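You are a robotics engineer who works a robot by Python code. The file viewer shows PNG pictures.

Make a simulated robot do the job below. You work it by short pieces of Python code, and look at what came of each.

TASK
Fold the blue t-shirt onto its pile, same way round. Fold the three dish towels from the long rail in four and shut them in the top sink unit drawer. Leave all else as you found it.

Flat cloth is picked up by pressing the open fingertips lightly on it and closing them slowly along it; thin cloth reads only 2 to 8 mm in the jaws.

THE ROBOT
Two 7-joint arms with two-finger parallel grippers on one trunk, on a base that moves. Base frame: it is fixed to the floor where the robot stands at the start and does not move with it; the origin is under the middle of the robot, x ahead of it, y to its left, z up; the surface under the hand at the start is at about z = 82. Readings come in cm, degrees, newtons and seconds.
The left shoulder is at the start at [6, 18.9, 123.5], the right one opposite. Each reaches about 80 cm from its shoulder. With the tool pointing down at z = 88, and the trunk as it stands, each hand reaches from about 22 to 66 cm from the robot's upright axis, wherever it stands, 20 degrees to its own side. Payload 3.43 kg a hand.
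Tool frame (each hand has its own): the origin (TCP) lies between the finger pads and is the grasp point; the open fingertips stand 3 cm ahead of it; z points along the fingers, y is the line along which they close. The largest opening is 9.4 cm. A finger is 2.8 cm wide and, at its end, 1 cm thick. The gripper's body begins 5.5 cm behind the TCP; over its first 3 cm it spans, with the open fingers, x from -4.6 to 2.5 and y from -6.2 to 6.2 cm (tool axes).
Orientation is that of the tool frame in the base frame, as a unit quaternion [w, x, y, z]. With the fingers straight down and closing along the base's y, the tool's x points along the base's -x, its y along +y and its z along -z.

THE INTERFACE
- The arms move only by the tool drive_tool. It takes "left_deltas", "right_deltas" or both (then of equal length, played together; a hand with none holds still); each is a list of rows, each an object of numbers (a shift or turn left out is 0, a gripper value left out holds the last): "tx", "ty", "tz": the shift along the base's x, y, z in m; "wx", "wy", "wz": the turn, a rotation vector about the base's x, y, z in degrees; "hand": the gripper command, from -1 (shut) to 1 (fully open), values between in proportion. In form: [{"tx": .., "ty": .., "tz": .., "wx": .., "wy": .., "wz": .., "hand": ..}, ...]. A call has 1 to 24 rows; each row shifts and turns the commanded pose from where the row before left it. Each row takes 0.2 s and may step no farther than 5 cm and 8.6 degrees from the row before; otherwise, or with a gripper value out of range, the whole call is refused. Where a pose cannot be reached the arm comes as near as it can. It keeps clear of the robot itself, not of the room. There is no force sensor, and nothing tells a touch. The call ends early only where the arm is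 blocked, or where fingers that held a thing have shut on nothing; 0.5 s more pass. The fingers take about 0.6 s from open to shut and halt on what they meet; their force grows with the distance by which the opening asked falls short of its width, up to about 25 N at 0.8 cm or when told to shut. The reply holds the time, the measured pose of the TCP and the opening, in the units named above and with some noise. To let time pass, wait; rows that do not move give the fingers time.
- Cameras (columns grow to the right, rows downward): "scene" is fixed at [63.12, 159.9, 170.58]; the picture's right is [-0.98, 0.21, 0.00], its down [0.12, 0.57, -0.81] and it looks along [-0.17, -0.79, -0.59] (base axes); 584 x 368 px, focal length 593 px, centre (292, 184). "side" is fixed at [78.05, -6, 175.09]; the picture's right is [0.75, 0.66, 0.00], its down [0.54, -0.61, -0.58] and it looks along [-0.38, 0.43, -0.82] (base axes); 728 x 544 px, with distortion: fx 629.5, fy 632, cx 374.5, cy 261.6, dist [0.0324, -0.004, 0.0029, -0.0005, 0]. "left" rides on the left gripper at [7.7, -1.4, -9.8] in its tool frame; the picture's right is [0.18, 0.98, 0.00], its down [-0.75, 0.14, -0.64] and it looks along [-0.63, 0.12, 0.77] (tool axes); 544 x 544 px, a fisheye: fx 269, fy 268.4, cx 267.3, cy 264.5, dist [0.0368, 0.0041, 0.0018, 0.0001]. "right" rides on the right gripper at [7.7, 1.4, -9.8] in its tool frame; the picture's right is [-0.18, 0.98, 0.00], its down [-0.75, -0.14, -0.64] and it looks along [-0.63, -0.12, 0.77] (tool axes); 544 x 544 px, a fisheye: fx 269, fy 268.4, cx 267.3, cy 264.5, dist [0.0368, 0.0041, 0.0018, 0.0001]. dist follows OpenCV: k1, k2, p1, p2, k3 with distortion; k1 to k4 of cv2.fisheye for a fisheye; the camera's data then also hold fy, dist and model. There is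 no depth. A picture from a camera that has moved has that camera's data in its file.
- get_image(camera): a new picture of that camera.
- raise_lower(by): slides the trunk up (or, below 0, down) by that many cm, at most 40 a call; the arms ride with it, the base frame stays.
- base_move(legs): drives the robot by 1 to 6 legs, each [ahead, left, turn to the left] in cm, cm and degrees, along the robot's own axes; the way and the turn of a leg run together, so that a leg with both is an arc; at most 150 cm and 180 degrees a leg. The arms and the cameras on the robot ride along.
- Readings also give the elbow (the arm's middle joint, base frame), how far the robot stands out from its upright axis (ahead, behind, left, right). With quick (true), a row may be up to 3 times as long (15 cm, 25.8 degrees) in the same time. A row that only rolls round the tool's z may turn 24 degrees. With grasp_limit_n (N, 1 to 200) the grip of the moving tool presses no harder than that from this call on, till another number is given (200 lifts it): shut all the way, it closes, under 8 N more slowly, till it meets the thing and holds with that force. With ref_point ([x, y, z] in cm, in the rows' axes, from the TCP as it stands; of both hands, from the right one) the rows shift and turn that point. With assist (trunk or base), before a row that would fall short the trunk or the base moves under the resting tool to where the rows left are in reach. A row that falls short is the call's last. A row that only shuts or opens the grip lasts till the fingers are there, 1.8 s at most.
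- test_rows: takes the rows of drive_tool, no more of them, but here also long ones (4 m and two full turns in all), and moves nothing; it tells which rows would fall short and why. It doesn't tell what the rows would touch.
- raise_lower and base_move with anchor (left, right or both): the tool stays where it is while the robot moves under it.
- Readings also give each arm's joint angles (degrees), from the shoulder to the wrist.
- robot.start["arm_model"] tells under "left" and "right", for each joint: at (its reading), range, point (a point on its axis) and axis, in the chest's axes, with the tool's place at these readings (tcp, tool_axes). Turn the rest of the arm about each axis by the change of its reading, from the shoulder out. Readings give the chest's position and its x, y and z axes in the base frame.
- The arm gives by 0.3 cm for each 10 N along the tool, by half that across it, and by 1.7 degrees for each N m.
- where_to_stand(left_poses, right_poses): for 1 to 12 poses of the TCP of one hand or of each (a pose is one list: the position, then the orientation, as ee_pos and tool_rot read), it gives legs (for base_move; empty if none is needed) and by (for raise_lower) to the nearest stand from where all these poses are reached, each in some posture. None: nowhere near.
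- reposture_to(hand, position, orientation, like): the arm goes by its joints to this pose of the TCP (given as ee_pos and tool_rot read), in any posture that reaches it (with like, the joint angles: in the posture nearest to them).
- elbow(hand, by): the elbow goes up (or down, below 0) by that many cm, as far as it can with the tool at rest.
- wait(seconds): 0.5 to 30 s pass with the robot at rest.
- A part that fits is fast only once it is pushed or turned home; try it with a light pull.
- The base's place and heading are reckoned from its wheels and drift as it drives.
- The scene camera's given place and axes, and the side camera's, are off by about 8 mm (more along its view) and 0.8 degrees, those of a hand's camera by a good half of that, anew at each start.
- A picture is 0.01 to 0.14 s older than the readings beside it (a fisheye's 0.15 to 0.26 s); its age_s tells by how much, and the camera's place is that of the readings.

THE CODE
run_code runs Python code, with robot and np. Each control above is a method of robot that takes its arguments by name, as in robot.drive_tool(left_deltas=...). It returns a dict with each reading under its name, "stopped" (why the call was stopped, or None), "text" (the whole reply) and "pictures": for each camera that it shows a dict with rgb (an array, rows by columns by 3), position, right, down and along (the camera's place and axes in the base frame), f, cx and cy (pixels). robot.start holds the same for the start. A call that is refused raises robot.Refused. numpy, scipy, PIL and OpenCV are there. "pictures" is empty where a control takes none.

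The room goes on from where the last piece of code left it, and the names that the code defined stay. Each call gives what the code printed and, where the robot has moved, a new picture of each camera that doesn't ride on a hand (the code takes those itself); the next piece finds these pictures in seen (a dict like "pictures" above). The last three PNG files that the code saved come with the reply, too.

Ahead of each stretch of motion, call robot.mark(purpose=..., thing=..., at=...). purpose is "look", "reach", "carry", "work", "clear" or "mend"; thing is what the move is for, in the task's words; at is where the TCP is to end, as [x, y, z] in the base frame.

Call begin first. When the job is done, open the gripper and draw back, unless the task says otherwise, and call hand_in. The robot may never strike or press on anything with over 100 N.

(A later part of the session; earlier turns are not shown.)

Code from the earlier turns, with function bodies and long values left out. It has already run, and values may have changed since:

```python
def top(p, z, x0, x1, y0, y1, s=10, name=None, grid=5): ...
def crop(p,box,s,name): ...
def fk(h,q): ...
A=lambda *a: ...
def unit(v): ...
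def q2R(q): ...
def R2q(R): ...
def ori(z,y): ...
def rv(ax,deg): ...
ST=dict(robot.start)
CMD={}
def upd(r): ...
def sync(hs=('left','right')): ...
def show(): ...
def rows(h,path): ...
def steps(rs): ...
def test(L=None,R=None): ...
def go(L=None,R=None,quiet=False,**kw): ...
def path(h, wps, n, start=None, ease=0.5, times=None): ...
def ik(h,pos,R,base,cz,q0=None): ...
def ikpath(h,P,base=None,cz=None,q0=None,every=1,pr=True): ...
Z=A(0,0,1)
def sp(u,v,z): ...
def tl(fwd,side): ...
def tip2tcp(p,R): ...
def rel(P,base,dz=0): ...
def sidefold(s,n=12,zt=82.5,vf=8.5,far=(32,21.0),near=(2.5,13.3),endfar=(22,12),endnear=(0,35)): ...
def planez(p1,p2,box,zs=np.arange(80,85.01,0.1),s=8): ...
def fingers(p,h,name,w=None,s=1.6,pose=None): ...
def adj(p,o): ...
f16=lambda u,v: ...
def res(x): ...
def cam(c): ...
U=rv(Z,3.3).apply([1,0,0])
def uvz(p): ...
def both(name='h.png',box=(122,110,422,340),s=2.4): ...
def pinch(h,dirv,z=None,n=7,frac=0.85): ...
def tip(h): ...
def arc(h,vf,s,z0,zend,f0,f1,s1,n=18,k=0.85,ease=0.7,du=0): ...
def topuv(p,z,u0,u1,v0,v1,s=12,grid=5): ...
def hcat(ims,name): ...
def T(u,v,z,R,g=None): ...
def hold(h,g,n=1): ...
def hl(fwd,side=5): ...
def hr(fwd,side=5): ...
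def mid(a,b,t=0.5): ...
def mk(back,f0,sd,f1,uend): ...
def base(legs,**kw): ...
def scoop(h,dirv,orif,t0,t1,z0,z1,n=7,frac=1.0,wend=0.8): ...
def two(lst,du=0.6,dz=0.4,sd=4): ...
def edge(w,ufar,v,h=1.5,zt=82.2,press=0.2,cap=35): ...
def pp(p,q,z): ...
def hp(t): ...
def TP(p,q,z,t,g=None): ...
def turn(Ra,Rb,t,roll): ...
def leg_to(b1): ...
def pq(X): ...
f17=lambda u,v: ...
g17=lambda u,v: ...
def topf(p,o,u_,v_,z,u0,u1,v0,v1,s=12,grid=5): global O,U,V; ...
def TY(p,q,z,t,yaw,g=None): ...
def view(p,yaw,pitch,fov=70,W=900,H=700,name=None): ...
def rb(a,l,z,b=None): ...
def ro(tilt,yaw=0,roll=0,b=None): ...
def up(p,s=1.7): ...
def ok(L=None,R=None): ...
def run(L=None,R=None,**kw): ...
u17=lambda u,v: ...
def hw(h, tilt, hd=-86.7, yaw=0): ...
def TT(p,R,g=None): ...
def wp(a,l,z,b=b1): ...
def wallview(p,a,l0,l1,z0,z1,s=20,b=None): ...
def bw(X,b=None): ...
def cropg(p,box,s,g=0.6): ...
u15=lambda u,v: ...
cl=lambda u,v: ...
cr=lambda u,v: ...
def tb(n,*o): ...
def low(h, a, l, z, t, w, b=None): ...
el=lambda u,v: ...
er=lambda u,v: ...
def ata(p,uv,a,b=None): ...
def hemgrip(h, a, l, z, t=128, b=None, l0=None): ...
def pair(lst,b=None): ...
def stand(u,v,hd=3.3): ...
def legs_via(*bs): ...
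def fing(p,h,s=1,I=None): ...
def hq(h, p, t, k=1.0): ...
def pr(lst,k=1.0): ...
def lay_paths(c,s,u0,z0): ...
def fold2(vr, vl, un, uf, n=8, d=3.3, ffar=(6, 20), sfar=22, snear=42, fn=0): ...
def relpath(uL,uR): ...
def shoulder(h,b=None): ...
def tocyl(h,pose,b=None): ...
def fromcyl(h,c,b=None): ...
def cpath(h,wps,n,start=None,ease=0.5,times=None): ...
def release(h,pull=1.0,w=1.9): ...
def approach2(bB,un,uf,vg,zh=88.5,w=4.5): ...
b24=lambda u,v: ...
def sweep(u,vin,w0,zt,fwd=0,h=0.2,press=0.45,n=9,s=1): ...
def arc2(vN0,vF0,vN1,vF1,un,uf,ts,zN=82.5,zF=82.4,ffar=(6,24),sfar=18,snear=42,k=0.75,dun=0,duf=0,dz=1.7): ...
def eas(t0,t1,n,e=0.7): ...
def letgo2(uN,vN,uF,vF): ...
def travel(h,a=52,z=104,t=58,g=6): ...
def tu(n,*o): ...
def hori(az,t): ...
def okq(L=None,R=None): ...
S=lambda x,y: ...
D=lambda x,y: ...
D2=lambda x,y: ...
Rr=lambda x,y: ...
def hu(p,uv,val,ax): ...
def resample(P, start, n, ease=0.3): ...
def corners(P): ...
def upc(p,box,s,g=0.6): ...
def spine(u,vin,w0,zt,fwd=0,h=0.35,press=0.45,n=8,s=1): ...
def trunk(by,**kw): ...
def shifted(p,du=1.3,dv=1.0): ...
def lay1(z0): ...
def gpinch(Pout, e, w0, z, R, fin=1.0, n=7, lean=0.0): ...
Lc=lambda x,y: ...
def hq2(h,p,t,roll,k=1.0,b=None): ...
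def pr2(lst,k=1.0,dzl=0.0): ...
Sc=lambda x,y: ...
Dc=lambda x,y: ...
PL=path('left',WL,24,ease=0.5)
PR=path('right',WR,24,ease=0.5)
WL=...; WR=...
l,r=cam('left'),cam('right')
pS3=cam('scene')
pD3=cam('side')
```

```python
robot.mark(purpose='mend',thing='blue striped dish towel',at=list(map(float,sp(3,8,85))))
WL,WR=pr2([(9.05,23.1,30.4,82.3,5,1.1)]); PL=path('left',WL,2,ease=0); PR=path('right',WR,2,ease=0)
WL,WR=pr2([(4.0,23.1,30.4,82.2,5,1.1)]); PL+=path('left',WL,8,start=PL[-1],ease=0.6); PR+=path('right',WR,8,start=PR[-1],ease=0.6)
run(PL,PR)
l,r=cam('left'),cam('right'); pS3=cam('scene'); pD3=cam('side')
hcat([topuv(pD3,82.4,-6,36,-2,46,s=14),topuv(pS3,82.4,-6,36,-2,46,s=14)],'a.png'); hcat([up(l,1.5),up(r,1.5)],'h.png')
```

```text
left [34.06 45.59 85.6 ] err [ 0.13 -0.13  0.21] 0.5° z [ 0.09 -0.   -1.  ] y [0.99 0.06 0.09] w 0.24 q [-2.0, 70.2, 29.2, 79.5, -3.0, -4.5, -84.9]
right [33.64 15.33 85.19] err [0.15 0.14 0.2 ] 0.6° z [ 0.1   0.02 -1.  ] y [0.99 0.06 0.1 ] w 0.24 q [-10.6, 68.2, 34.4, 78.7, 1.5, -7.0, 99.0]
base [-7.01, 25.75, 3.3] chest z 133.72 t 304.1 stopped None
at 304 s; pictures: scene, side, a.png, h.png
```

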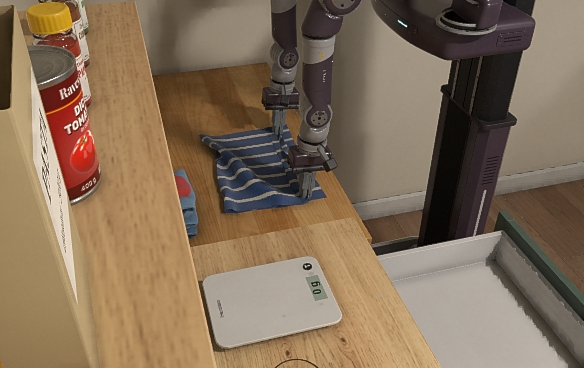

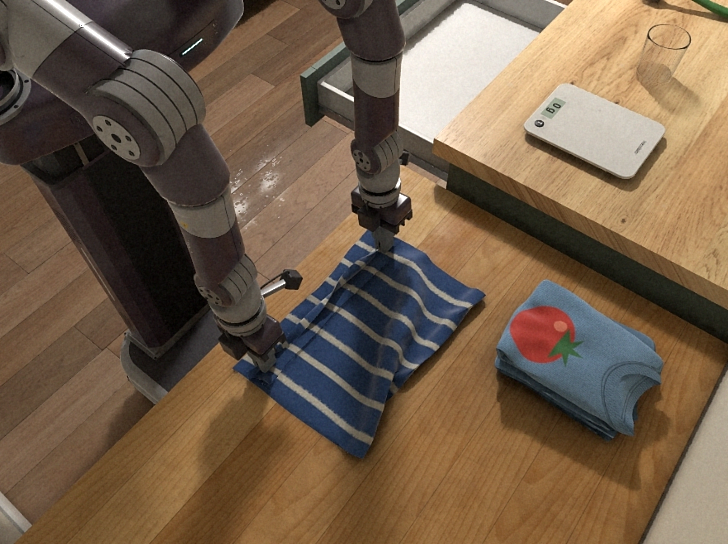

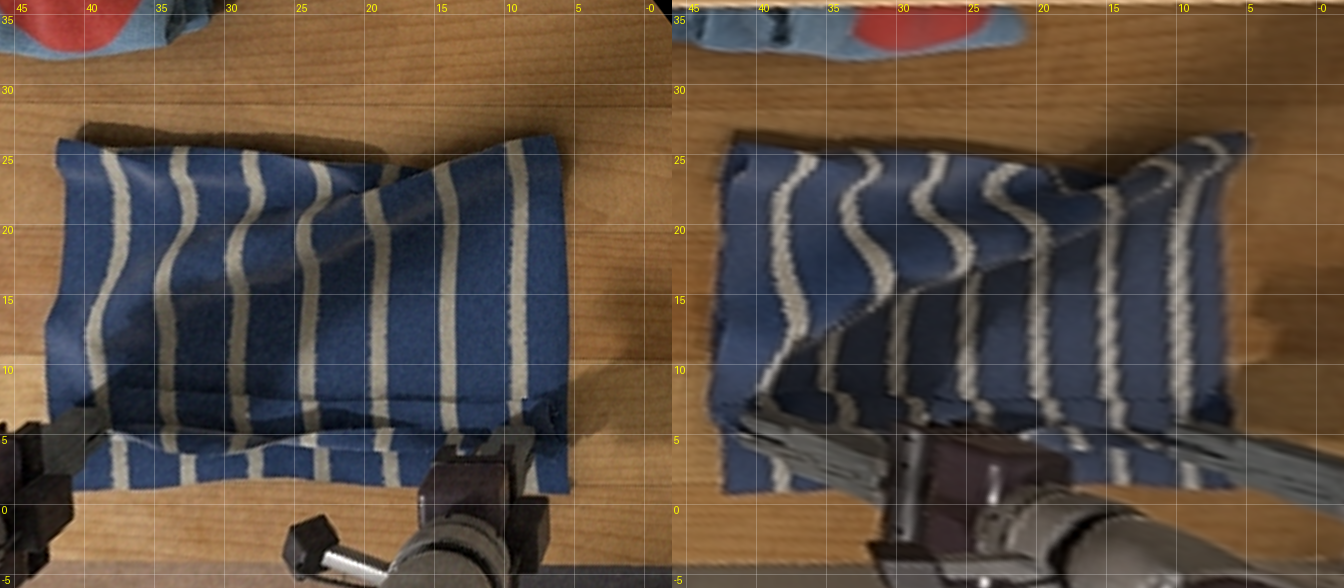

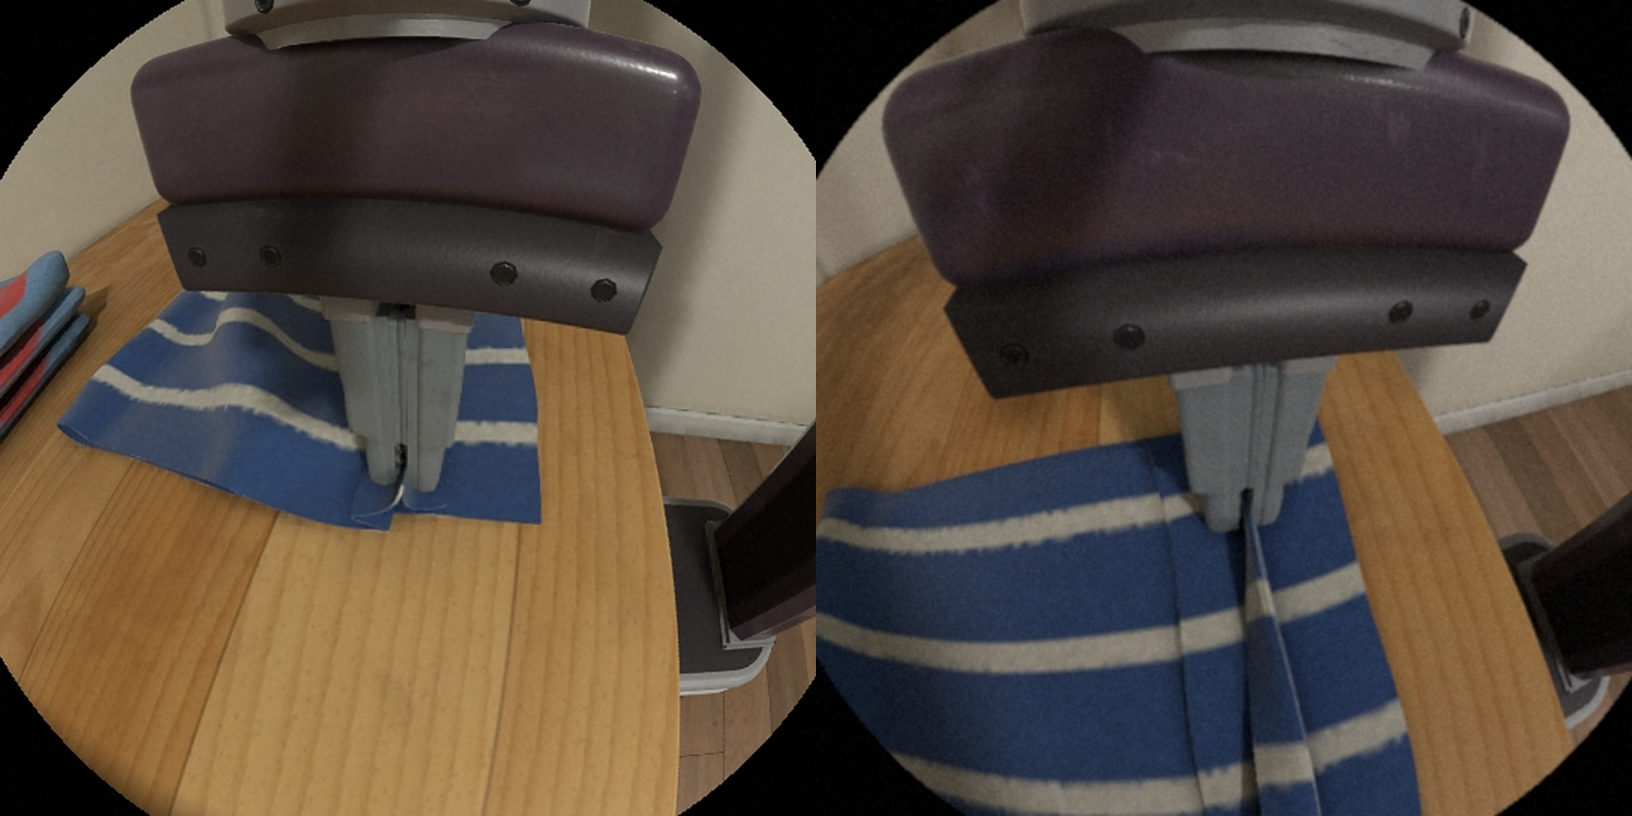

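```python
robot.mark(purpose='mend',thing='blue striped dish towel',at=list(map(float,sp(31,8,107))))
WL,WR=pr2([(5.2,23.1,30.4,92,6,1.1),(11.5,23.1,30.6,102,10,1.0),(21,23.1,30.6,106.8,16,0.7),(31,23.1,30.6,105,22,0.6)],dzl=-0.3)
run(path('left',WL,20,ease=0.6),path('right',WR,20,ease=0.6))
pS3=cam('scene'); pD3=cam('side'); l=cam('left'); r=cam('right'); print(uvz(tip('left')),uvz(tip('right')))
hcat([topuv(pS3,82.2,-5,38,-3,45,s=12),topuv(l,82.4,-5,38,-3,45,s=12),topuv(r,82.2,-5,38,-3,45,s=12)],'a.png')
```

```text
left [ 59.53  47.08 107.79] err [ 0.02 -0.23  0.11] 0.3° z [ 0.37  0.01 -0.93] y [0.93 0.05 0.37] w 0.24 q [-1.2, 63.4, 10.2, 55.4, 0.3, 29.0, -89.1]
right [ 60.14  16.76 107.89] err [0.05 0.19 0.01] 0.4° z [ 0.37  0.06 -0.93] y [0.93 0.05 0.37] w 0.24 q [-5.8, 60.0, 14.0, 56.7, 0.5, 27.4, 94.9]
base [-7.01, 25.75, 3.3] chest z 133.12 t 308.5 stopped None
[ 31.6  38.4 104.9] [ 30.4   7.8 105.1]
at 309 s; pictures: scene, side, a.png
```

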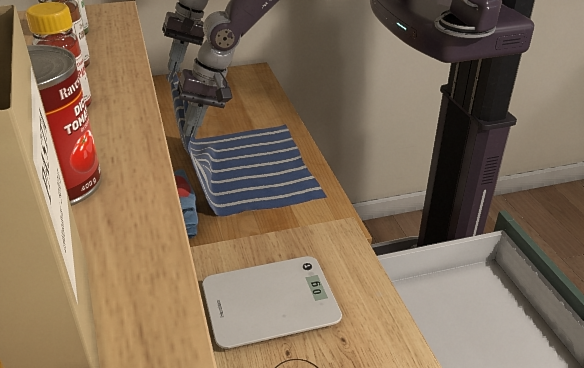

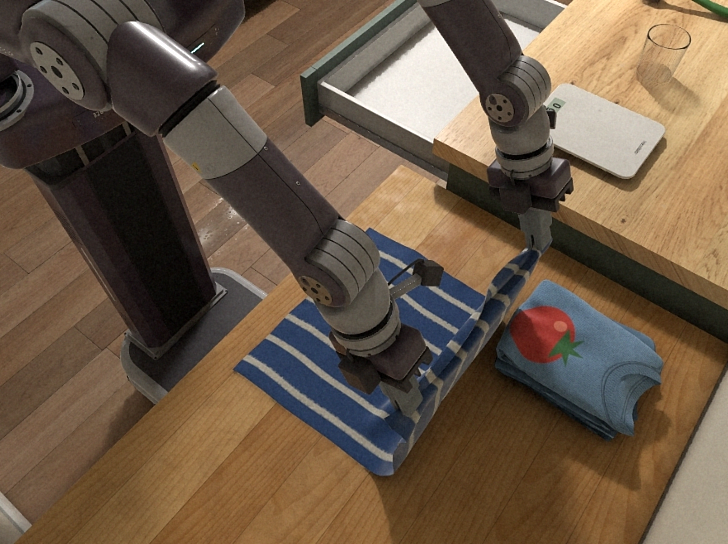

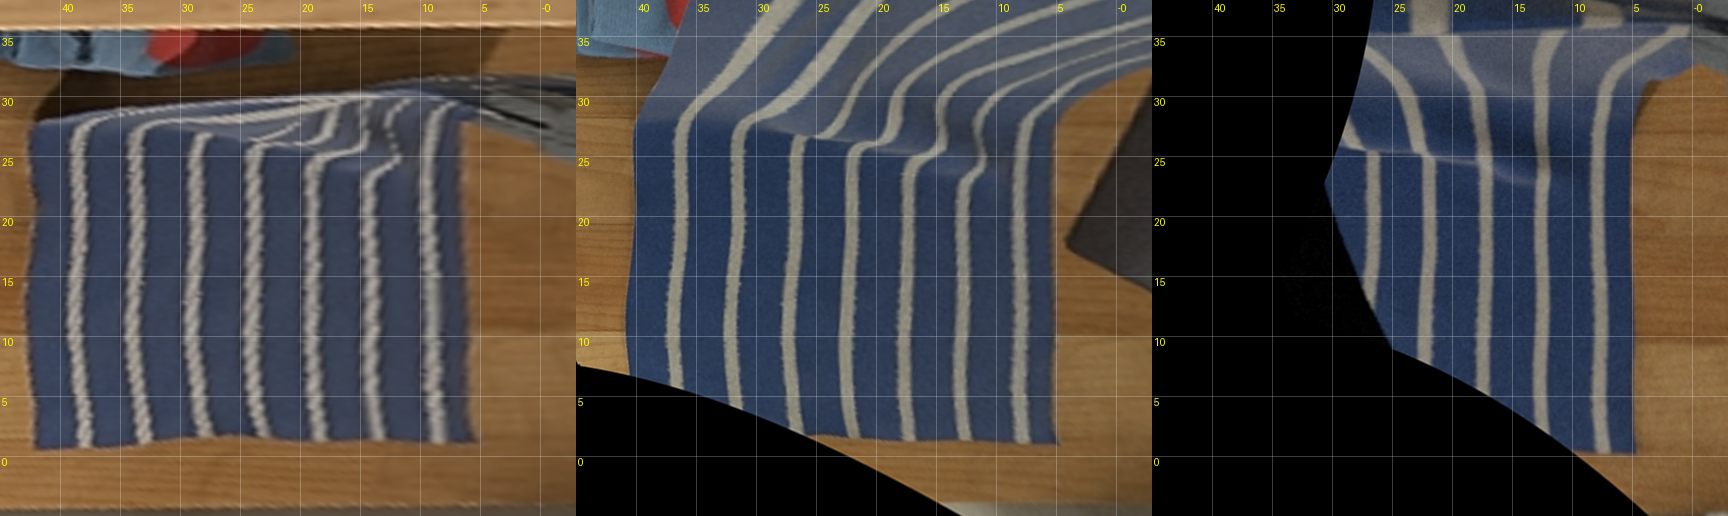

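```python
robot.mark(purpose='mend',thing='blue striped dish towel',at=list(map(float,sp(3.6,8,85.4))))
WL,WR=pr2([(33.5,23.1,30.8,100.5,25,0.6)],dzl=-0.3)
PL=path('left',WL,5,ease=0.6); PR=path('right',WR,5,ease=0.6)
WL,WR=pr2([(23.5,23.1,30.8,101.5,18,0.7),(14.5,23.1,30.8,98.8,12,0.9),(7.6,23.1,30.7,92,6,1.1),(4.9,23.1,30.5,86.5,2,1.1),(4.7,23.1,30.4,82.9,0,1.1)],dzl=0)
PL+=path('left',WL,19,start=PL[-1],ease=0.5); PR+=path('right',WR,19,start=PR[-1],ease=0.5)
run(PL,PR)
l,r=cam('left'),cam('right'); pS3=cam('scene'); pD3=cam('side')
hcat([topuv(pD3,82.4,-6,36,-2,46,s=14),topuv(pS3,82.4,-6,36,-2,46,s=14)],'a.png'); hcat([up(l,1.5),up(r,1.5)],'h.png')
```

```text
left [34.92 45.7  86.28] err [ 0.03 -0.07  0.18] 0.3° z [ 0.  0. -1.] y [1.   0.05 0.  ] w 0.24 q [-2.0, 67.6, 31.5, 73.5, 0.0, 7.1, -88.3]
right [34.46 15.42 85.81] err [0.02 0.13 0.11] 0.5° z [ 0.    0.01 -1.  ] y [1.   0.06 0.  ] w 0.24 q [-10.1, 65.8, 35.8, 73.9, 4.0, 4.1, 95.9]
base [-7.01, 25.75, 3.3] chest z 133.13 t 314.1 stopped None
at 314 s; pictures: scene, side, a.png, h.png
```

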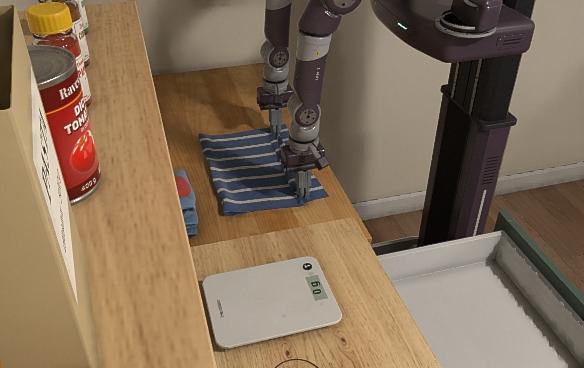

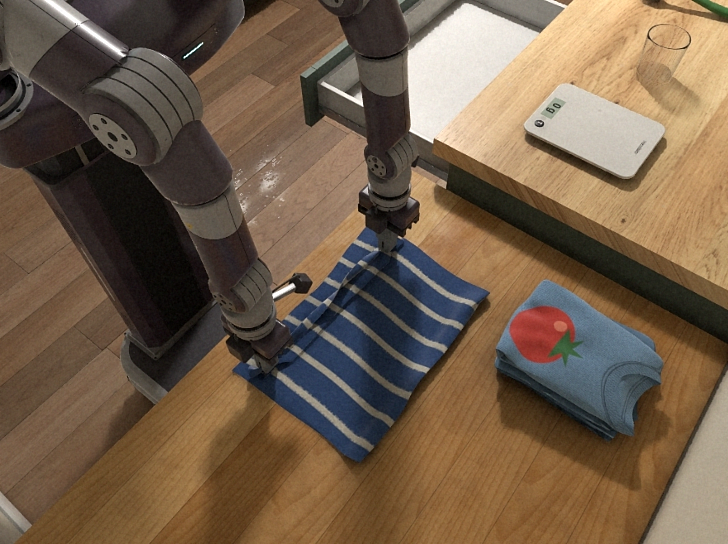

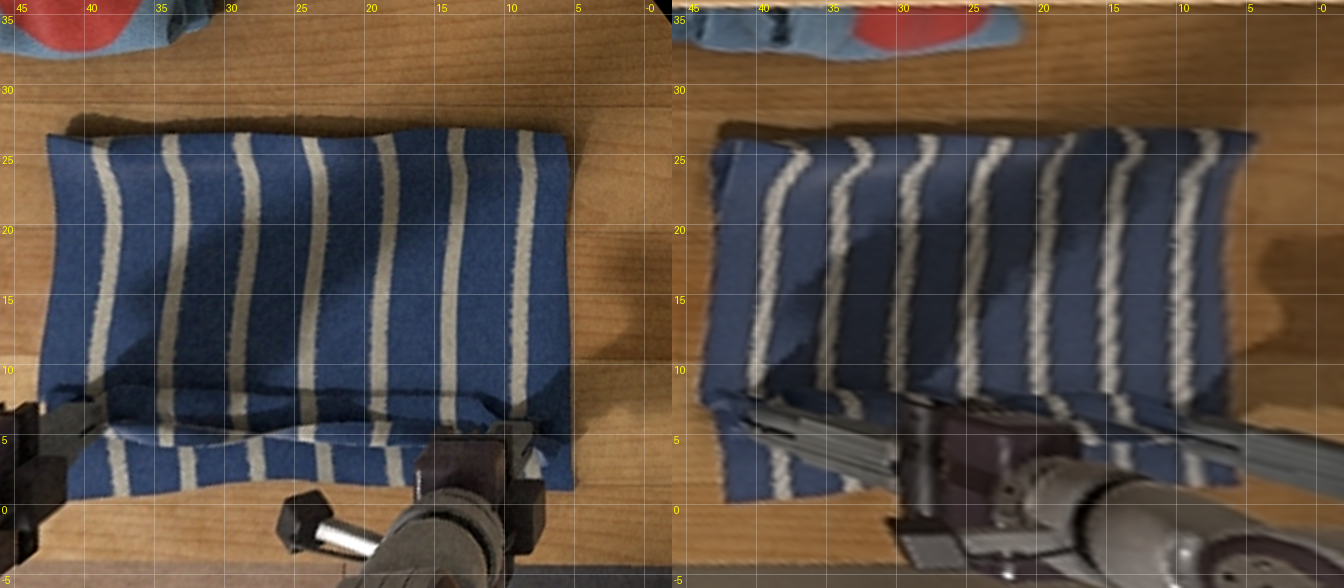

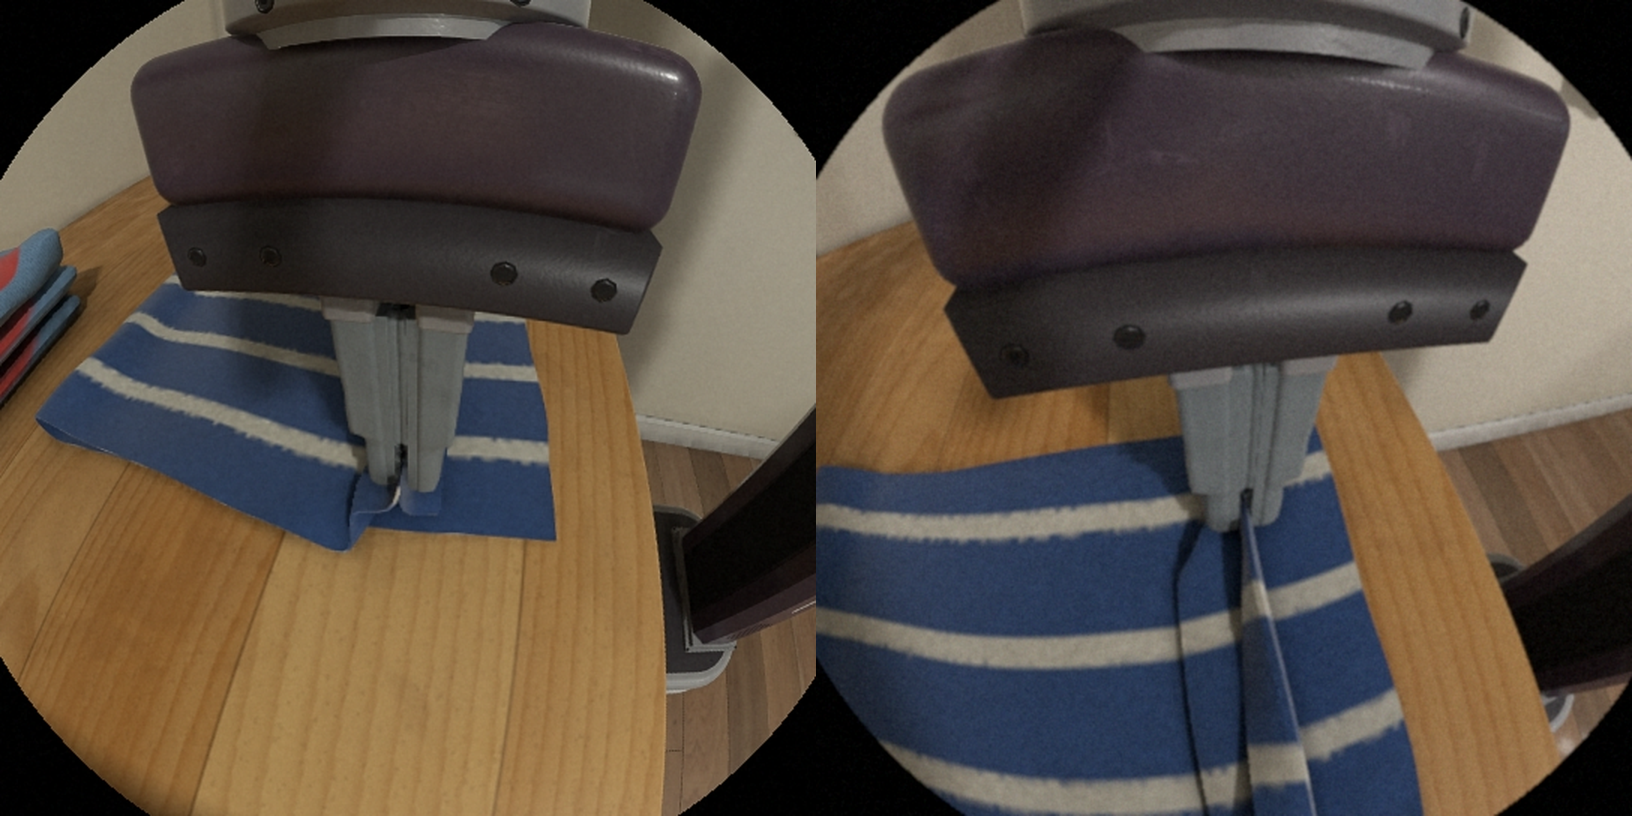

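```python
def letgo1(h,back=1.4):
    p,R=CMD[h]
    return [(p+0.6*Z-0.3*back*U,R,None),(p+0.8*Z-0.8*back*U,R,None),(p+0.5*Z-back*U,R,None),(p+0.5*Z-(back+0.5)*U,R,1.6),(p+0.7*Z-(back+1.3)*U,R,3.2),(p+2*Z-(back+1.8)*U,R,3.8),(p+4.5*Z-(back+2)*U,R,4.2)]
bE=stand(-29,10); un,uf,vg=3.2,22.3,6.4
hL,hR=rel([T(un,vg,89.5,tl(0,0),4.5),T(uf,vg,89.5,tl(6,0),4.5)],bE)
RL=letgo1('left'); RR=letgo1('right')
found=None
for dzm in (4,6,2):
    c0=tocyl('left',RL[-1]); c1=tocyl('left',hL); cm=c0+(c1-c0)*0.35; cm[2]+=dzm; cm[4]=0
    PL=RL+resample(cpath('left',[(*fromcyl('left',cm),4.4),hL],100,start=RL[-1],ease=0),RL[-1],17,0.3)
    c0=tocyl('right',RR[-1]); c1=tocyl('right',hR); cm=c0+(c1-c0)*0.35; cm[2]+=dzm; cm[4]=0
    PR=RR+resample(cpath('right',[(*fromcyl('right',cm),4.4),hR],100,start=RR[-1],ease=0),RR[-1],13,0.2); PR+=[PR[-1]]*4
    if ok(PL,PR): found=dzm; break
print(found); print(uvz([x[0] for x in PL[6::3]]).round(0),uvz([x[0] for x in PR[6::3]]).round(0))
```

```text
4
[[ 2. 38. 91.]
 [ 2. 35. 93.]
 [ 2. 31. 95.]
 [ 0. 26. 95.]
 [-2. 22. 95.]
 [-4. 19. 93.]] [[ 0.  8. 90.]
 [ 3. 10. 94.]
 [ 7. 12. 95.]
 [10. 14. 95.]
 [13. 16. 93.]
 [14. 17. 92.]]
at 314 s; pictures: scene, side
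```

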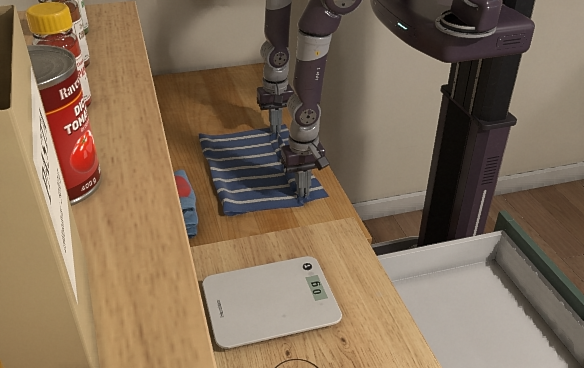

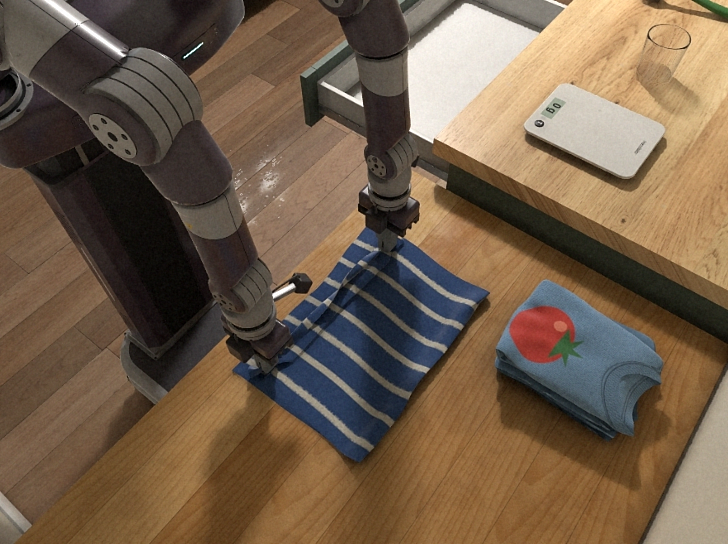

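```python
robot.mark(purpose='reach',thing='blue striped dish towel',at=list(map(float,T(uf,vg,89.5,tl(6,0))[0])))
run(PL,PR)
base([leg_to(bE)])
l,r=cam('left'),cam('right'); pS3=cam('scene'); pD3=cam('side'); print(uvz(tip('left')),uvz(tip('right')))
hcat([topuv(l,82.4,-5,30,-2,18,s=20),topuv(r,82.2,-5,30,-2,18,s=20),topuv(pS3,82.4,-5,30,-2,46,s=20)],'a.png'); hcat([up(l,1.5),up(r,1.5)],'h.png')
```

```text
STOPPED: clock: 320.0
left_ee_pos: [26.09, 25.12, 93.2]
left_tool_rot: [-0.001, 0.01, 1.0, 0.002]
left_gripper_width: 4.52
left_joint angles: [-38.6, 51.4, 36.2, 87.3, -1.3, 5.1, 35.4]
left_elbow: [21.11, 28.39, 140.4]
right_ee_pos: [43.96, 24.73, 92.29]
right_tool_rot: [0.049, -0.028, 0.998, 0.002]
right_gripper_width: 4.49
right_joint angles: [-19.5, 62.9, 34.2, 55.1, -4.8, 22.4, 23.9]
right_elbow: [27.31, 18.51, 135.08]
left joints allow a turn about the tool's z of: [20.0, -130.0]
right joints allow a turn about the tool's z of: [150.0, -190.0]
trunk travel left (down, up): [-90.5, 8.5]
robot x, y, heading: [-7.01, 25.75, 3.3]
stands out: [55.0, 25.0, 28.0, 27.0]
chest position: [-6.69, 25.64, 133.3]
chest axes: [[0.9983, 0.0575, -0.002], [-0.0575, 0.9983, 0.0002], [0.002, -0.0001, 1.0]]
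stopped in row 24 (right hand): the arm was blocked; the commanded pose is now the measured one
left [26.09 25.12 93.2 ] err [0.75 1.11 0.7 ] 4.5° z [-0.  0. -1.] y [0.02 1.   0.  ] w 4.52 q [-38.6, 51.4, 36.2, 87.3, -1.3, 5.1, 35.4]
right [43.96 24.73 92.29] err [-0.14 -0.36 -0.19] 0.4° z [ 0.1   0.01 -1.  ] y [-0.06  1.    0.  ] w 4.49 q [-19.5, 62.9, 34.2, 55.1, -4.8, 22.4, 23.9]
base [-7.01, 25.75, 3.3] chest z 133.3 t 320.0 stopped stopped in row 24 (right hand): the arm was blocked; the commanded pose is now the measured one
left [34.9  15.04 93.16] err [0. 0. 0.] 0.0° z [-0.  0. -1.] y [0.02 1.   0.  ] w 4.52 q [-38.5, 51.5, 36.2, 87.2, -1.4, 5.1, 35.5]
right [52.69 14.66 92.28] err [0. 0. 0.] 0.0° z [ 0.1   0.01 -1.  ] y [-0.06  1.    0.  ] w 4.49 q [-19.4, 62.9, 34.3, 55.1, -4.8, 22.3, 23.9]
base [1.8, 15.49, 3.6] chest z 133.31 t 322.7 stopped None
[ 4.04  7.63 90.16] [22.08  6.22 89.29]
at 323 s; pictures: scene, side, a.png, h.png
```

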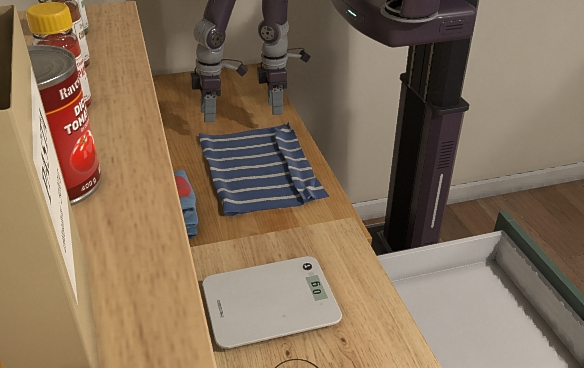

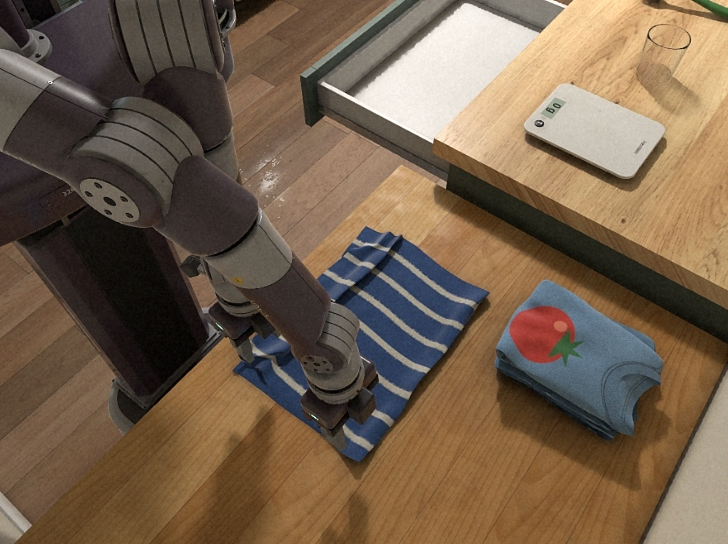

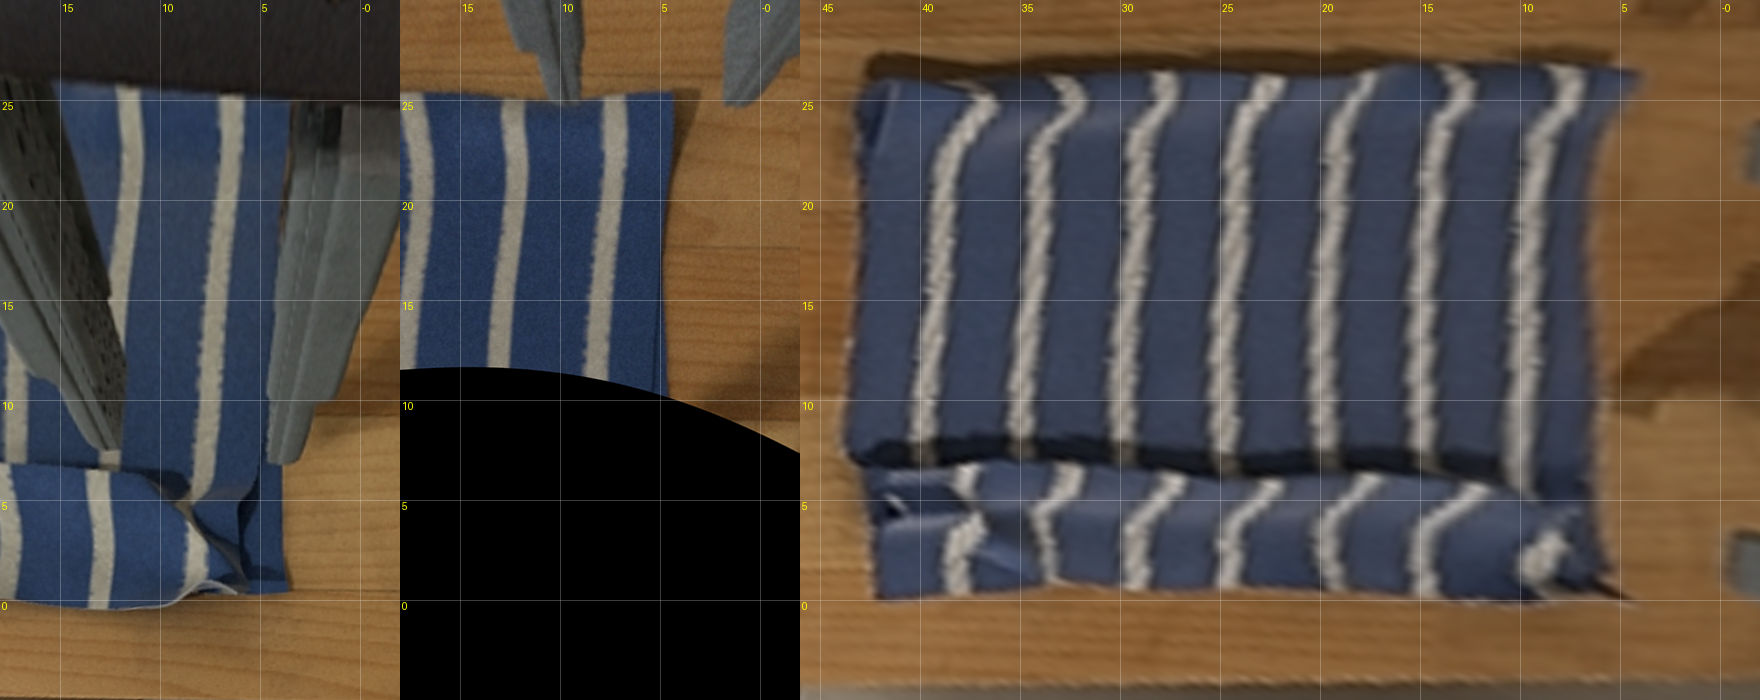

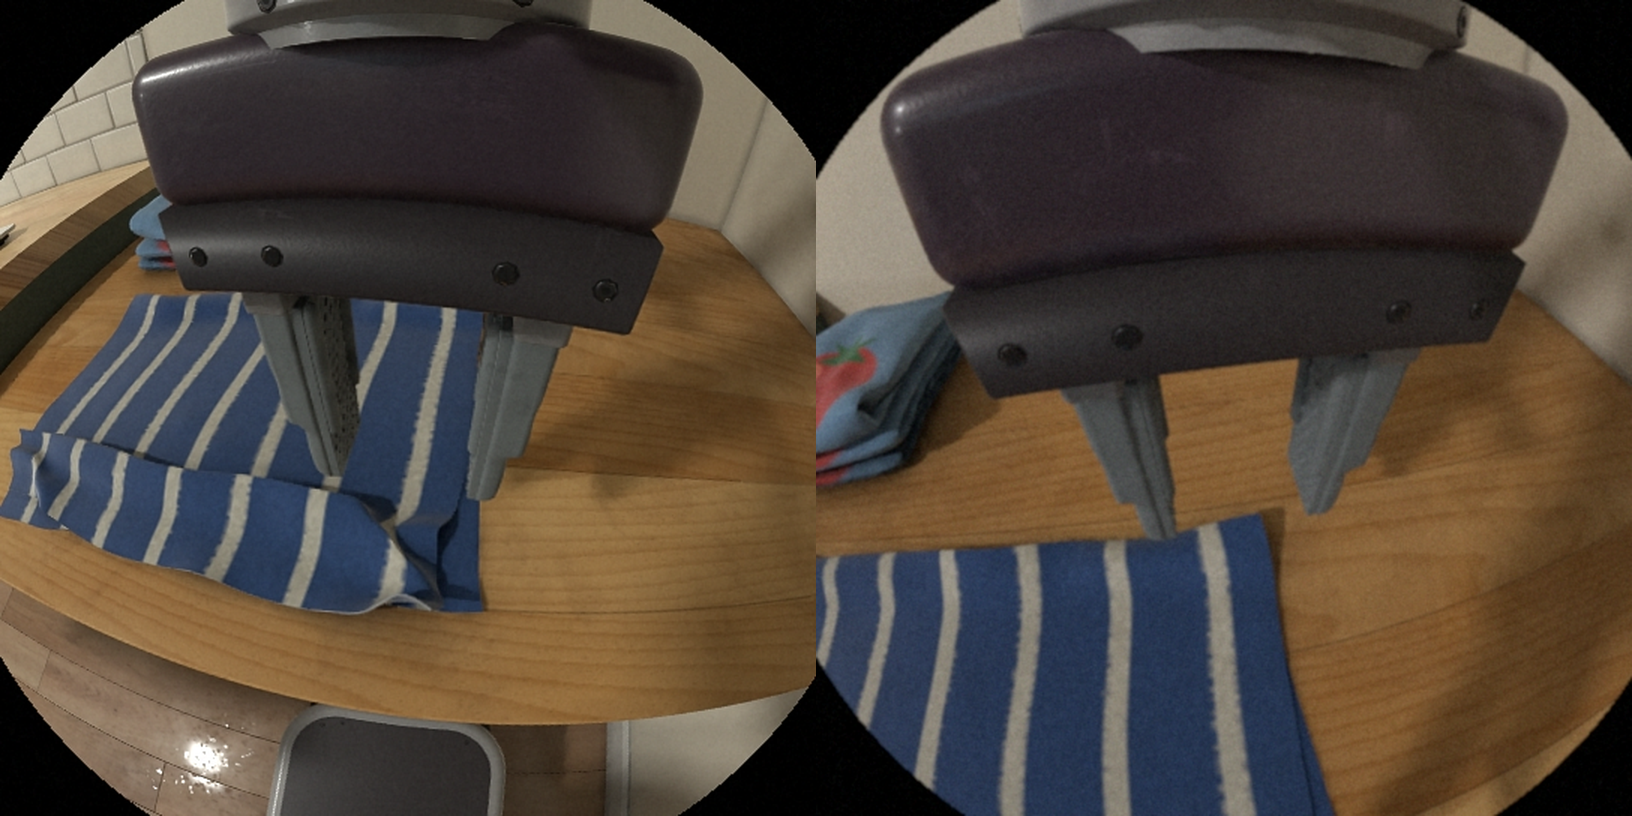

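```python
def segd(a0,a1,b0,b1):
    s=np.linspace(0,1,21)[:,None]; Aa=a0+(a1-a0)*s; Bb=b0+(b1-b0)*s
    return np.linalg.norm(Aa[:,None]-Bb[None],axis=2).min()
def armpts(h,q):
    p,M,pts=fk(h,A(q)); return np.vstack([pts,p-5*M[:,2]])
def armgap(qL,qR):
    a=armpts('left',qL); b=armpts('right',qR); best=(99,)
    for i in range(1,len(a)-1):
        for j in range(1,len(b)-1):
            d=segd(a[i],a[i+1],b[j],b[j+1])
            if d<best[0]: best=(round(d,1),i,j)
    return best
print(armpts('left',ST['left_joint angles']).round(1)); print(armpts('right',ST['right_joint angles']).round(1))
for n,qL,qR in [('now',ST['left_joint angles'],ST['right_joint angles']),
 ('hover1',[-37.1,32.6,33.1,102.8,0,11.4,37.1],[-22.7,65.6,-10.5,96.1,-8.1,21.6,30]),
 ('grip1',[-42.5,40.7,53.9,71.1,-22.1,23.5,63.7],[-19.3,76.8,-5.9,89.5,48.9,11.8,-27.4]),
 ('lift1',[-43.9,20.6,51.9,88.5,-9,22.7,52.4],[-20.2,60.4,-8.8,105.6,8.3,13.7,12.6]),
 ('drape',[-60.9,79.1,24.2,36.6,-7,49.9,66.3],[14,73.7,14.7,78,65.9,25,-75.9]),
 ('hem',[6.3,36.6,42.6,86.8,1.2,13.8,-97.2],[-36.7,66.7,5.2,83.1,-0.1,24.8,-53.3])]:
    print(n,armgap(qL,qR))
qL=ik('left',*T(un,vg,89.5,tl(0,0))[:2],ST['robot x, y, heading'],133.3)[0]; print('cmd',armgap(qL,ST['right_joint angles']))
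upc(l,(200,290,360,430),7).save('a.png'); cropg(pS3,(255,110,340,210),8).save('b.png')
```

```text
[[  5.8  18.8  -9.9]
 [  5.8  18.8   0.1]
 [ 15.5  11.1  10. ]
 [ 28.    1.1   7.1]
 [ 31.4  -1.5  -1.2]
 [ 32.7  -2.5 -19.5]
 [ 32.7  -2.5 -26.5]
 [ 32.7  -2.5 -35. ]]
[[  5.8 -19.  -10. ]
 [  5.8 -19.    0. ]
 [ 19.1 -14.3   7.3]
 [ 33.6  -9.2   1.9]
 [ 40.3  -6.8  -4.1]
 [ 48.4  -4.  -20.4]
 [ 49.1  -4.  -27.4]
 [ 49.9  -3.9 -35.8]]
now (np.float64(8.2), 3, 3)
hover1 (np.float64(9.7), 3, 3)
grip1 (np.float64(9.5), 3, 2)
lift1 (np.float64(11.0), 3, 2)
drape (np.float64(14.9), 5, 4)
hem (np.float64(14.5), 6, 6)
cmd (np.float64(7.8), 4, 3)
at 323 s; pictures: a.png, b.png
```

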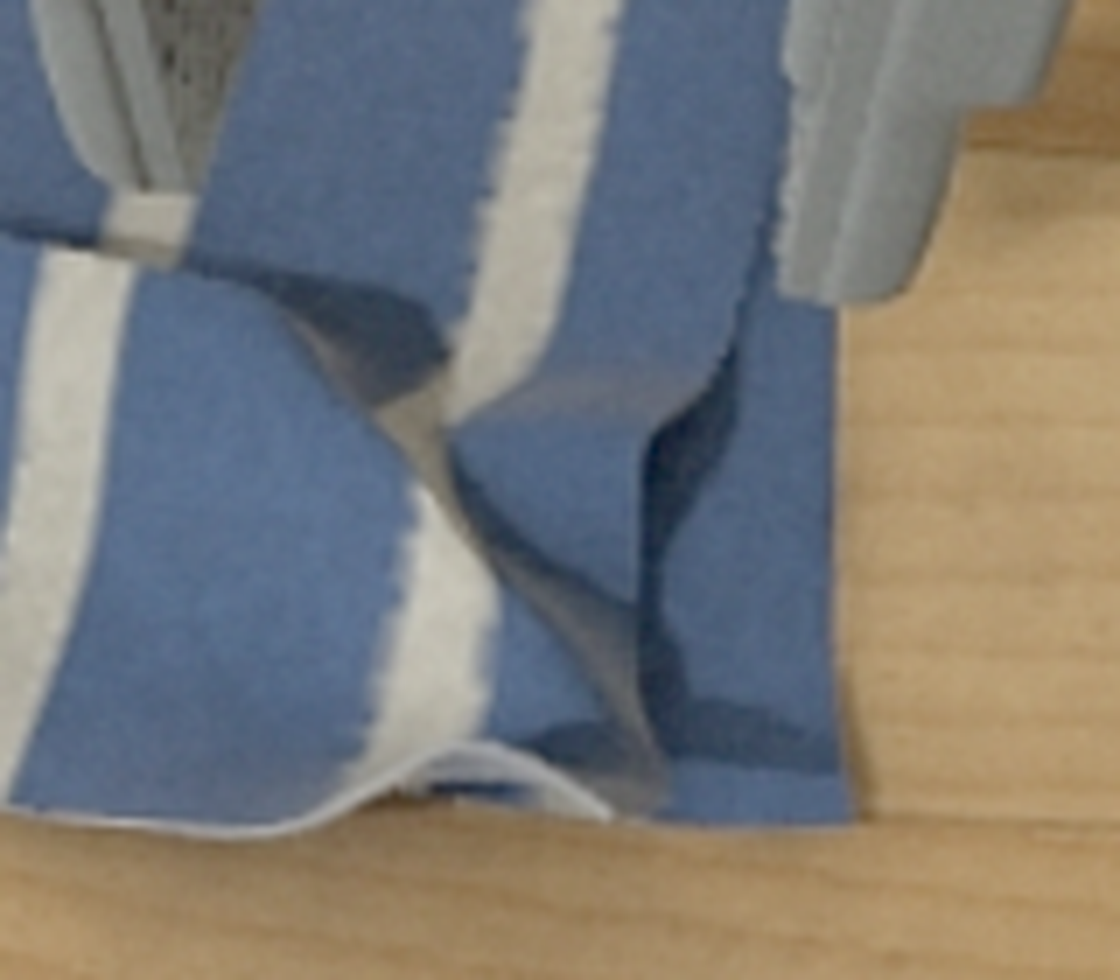

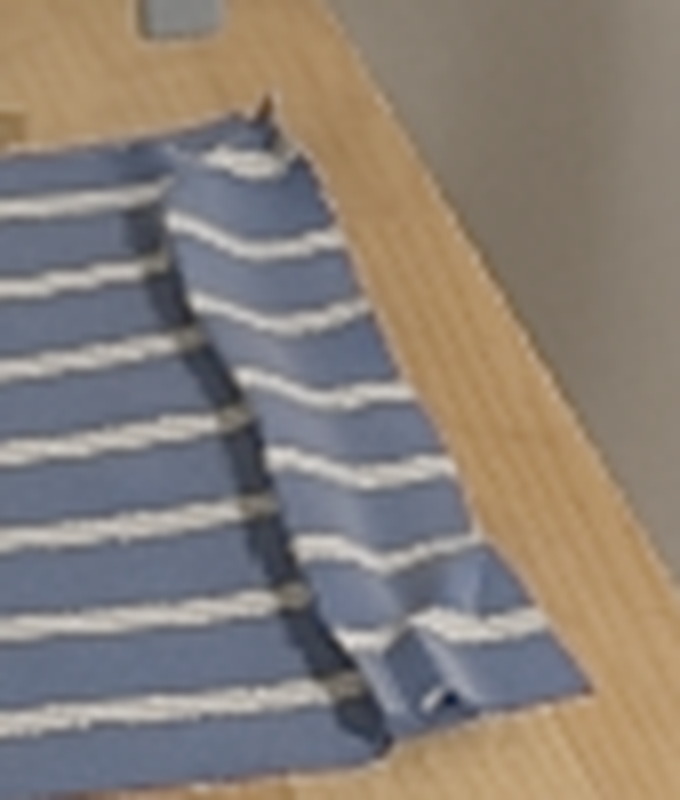

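```python
def gaps(PL,PR,b=None,cz=None,step=3):
    oL=ikpath('left',PL,b,cz,pr=False); oR=ikpath('right',PR,b,cz,pr=False)
    return [(float(armgap(a[0],c[0])[0]),round(max(a[1],c[1]),1)) for a,c in list(zip(oL,oR))[::step]]
bE2=stand(-28.5,1.5,16.3)
un,uf=3.0,22.0
SL=sweep(un,8.7,5.5,82.3,0,h=0.4,press=0.5); SR=sweep(uf,8.5,4.6,82.05,6)
print(gaps(SL,SR,bE2,133.3))
robot.mark(purpose='reach',thing='blue striped dish towel',at=list(map(float,SR[0][0])))
base([leg_to(bE2)],anchor='both')
print(armgap(ST['left_joint angles'],ST['right_joint angles']),uvz(tip('left')),uvz(tip('right')))
l,r=cam('left'),cam('right')
hcat([topuv(l,82.4,-5,30,-2,18,s=24),topuv(r,82.2,-5,30,-2,18,s=24)],'a.png')
```

```text
[(9.9, np.float64(0.0)), (10.0, np.float64(0.0)), (10.3, np.float64(0.0)), (10.5, np.float64(0.0)), (10.5, np.float64(0.0))]
left [34.92 15.26 93.18] err [0. 0. 0.] 0.0° z [-0.  0. -1.] y [ 0.02  1.   -0.  ] w 4.52 q [-36.8, 50.8, 36.9, 88.3, -0.4, 4.0, 20.1]
right [52.69 14.96 92.28] err [0. 0. 0.] 0.0° z [ 0.1   0.01 -1.  ] y [-0.06  1.    0.  ] w 4.49 q [-16.9, 60.2, 37.0, 57.4, -7.6, 20.4, 36.6]
base [2.76, 7.4, 16.1] chest z 133.3 t 325.2 stopped None
(np.float64(10.2), 3, 3) [ 4.07  7.84 90.18] [22.1   6.53 89.29]
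at 325 s; pictures: scene, side, a.png
```

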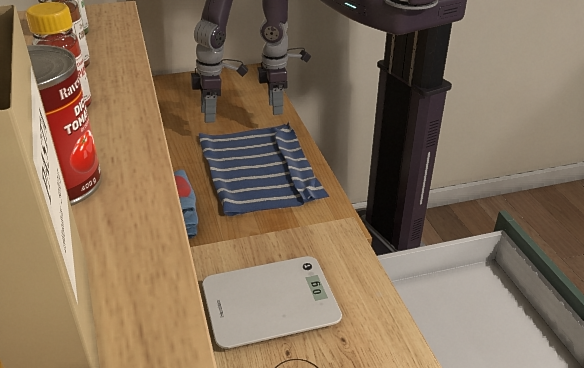

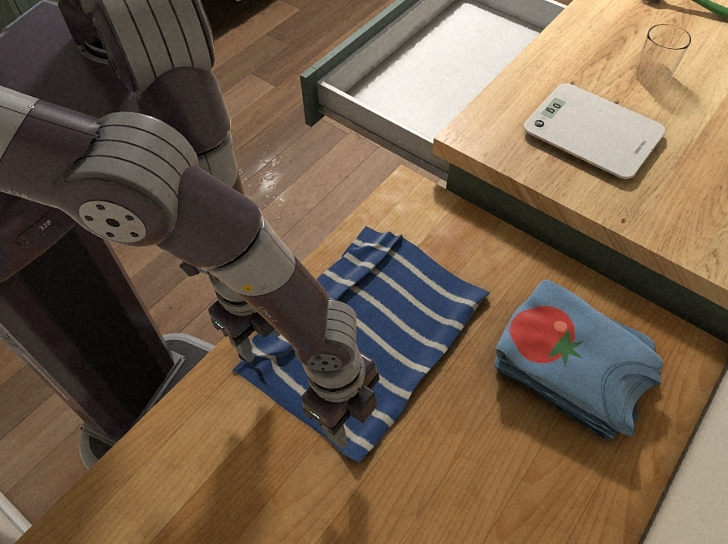

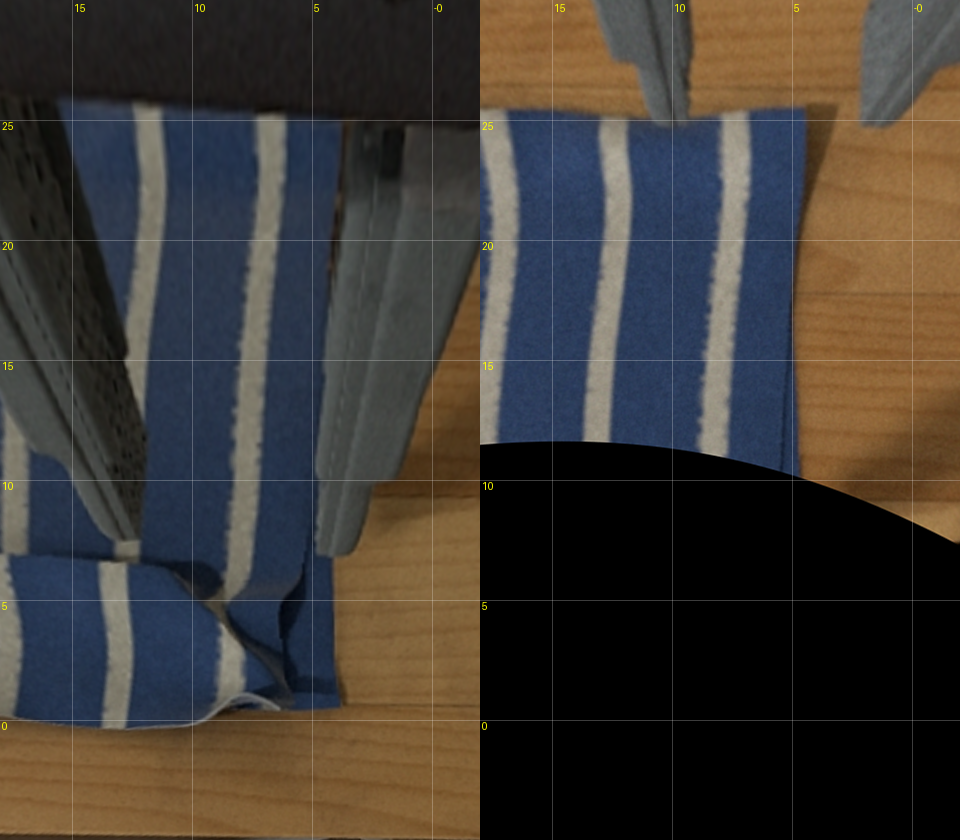

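```python
SL=sweep(un,8.9,5.5,82.3,0,h=0.35,press=0.45,n=10); SR=sweep(uf,8.6,4.6,82.05,6,n=10)
PL=path('left',[(SL[0][0]+1.5*Z,SL[0][1],5.5),SL[0]],7,ease=0.6)+SL; PR=path('right',[(SR[0][0]+1.5*Z,SR[0][1],4.6),SR[0]],7,ease=0.6)+SR
for d in (0.7,2.0,3.6): PL.append((SL[-1][0]+d*Z,SL[-1][1],None)); PR.append((SR[-1][0]+d*Z,SR[-1][1],None))
print(len(PL),gaps(PL,PR))
run(PL,PR)
l,r=cam('left'),cam('right'); pS3=cam('scene'); pD3=cam('side')
hcat([upc(l,(130,220,380,450),3.2),upc(r,(150,270,400,500),3.2)],'h.png')
```

```text
24 [(10.1, np.float64(0.0)), (10.0, np.float64(0.0)), (10.1, np.float64(0.0)), (10.1, np.float64(0.0)), (10.3, np.float64(0.0)), (10.5, np.float64(0.0)), (10.6, np.float64(0.0)), (10.6, np.float64(0.0))]
left [33.81 15.74 88.56] err [-0.    0.    0.02] 0.2° z [-0.    0.08 -1.  ] y [-0.06  1.    0.08] w 0.48 q [-39.2, 51.4, 54.2, 68.3, -26.5, 8.9, 52.7]
right [52.48 16.47 88.29] err [-0.01 -0.05  0.02] 0.2° z [ 0.1   0.08 -0.99] y [-0.06  1.    0.07] w 0.41 q [-17.2, 68.7, 34.8, 52.1, 1.9, 17.1, 28.5]
base [2.75, 7.41, 16.1] chest z 133.29 t 330.6 stopped None
at 331 s; pictures: scene, side, h.png
```

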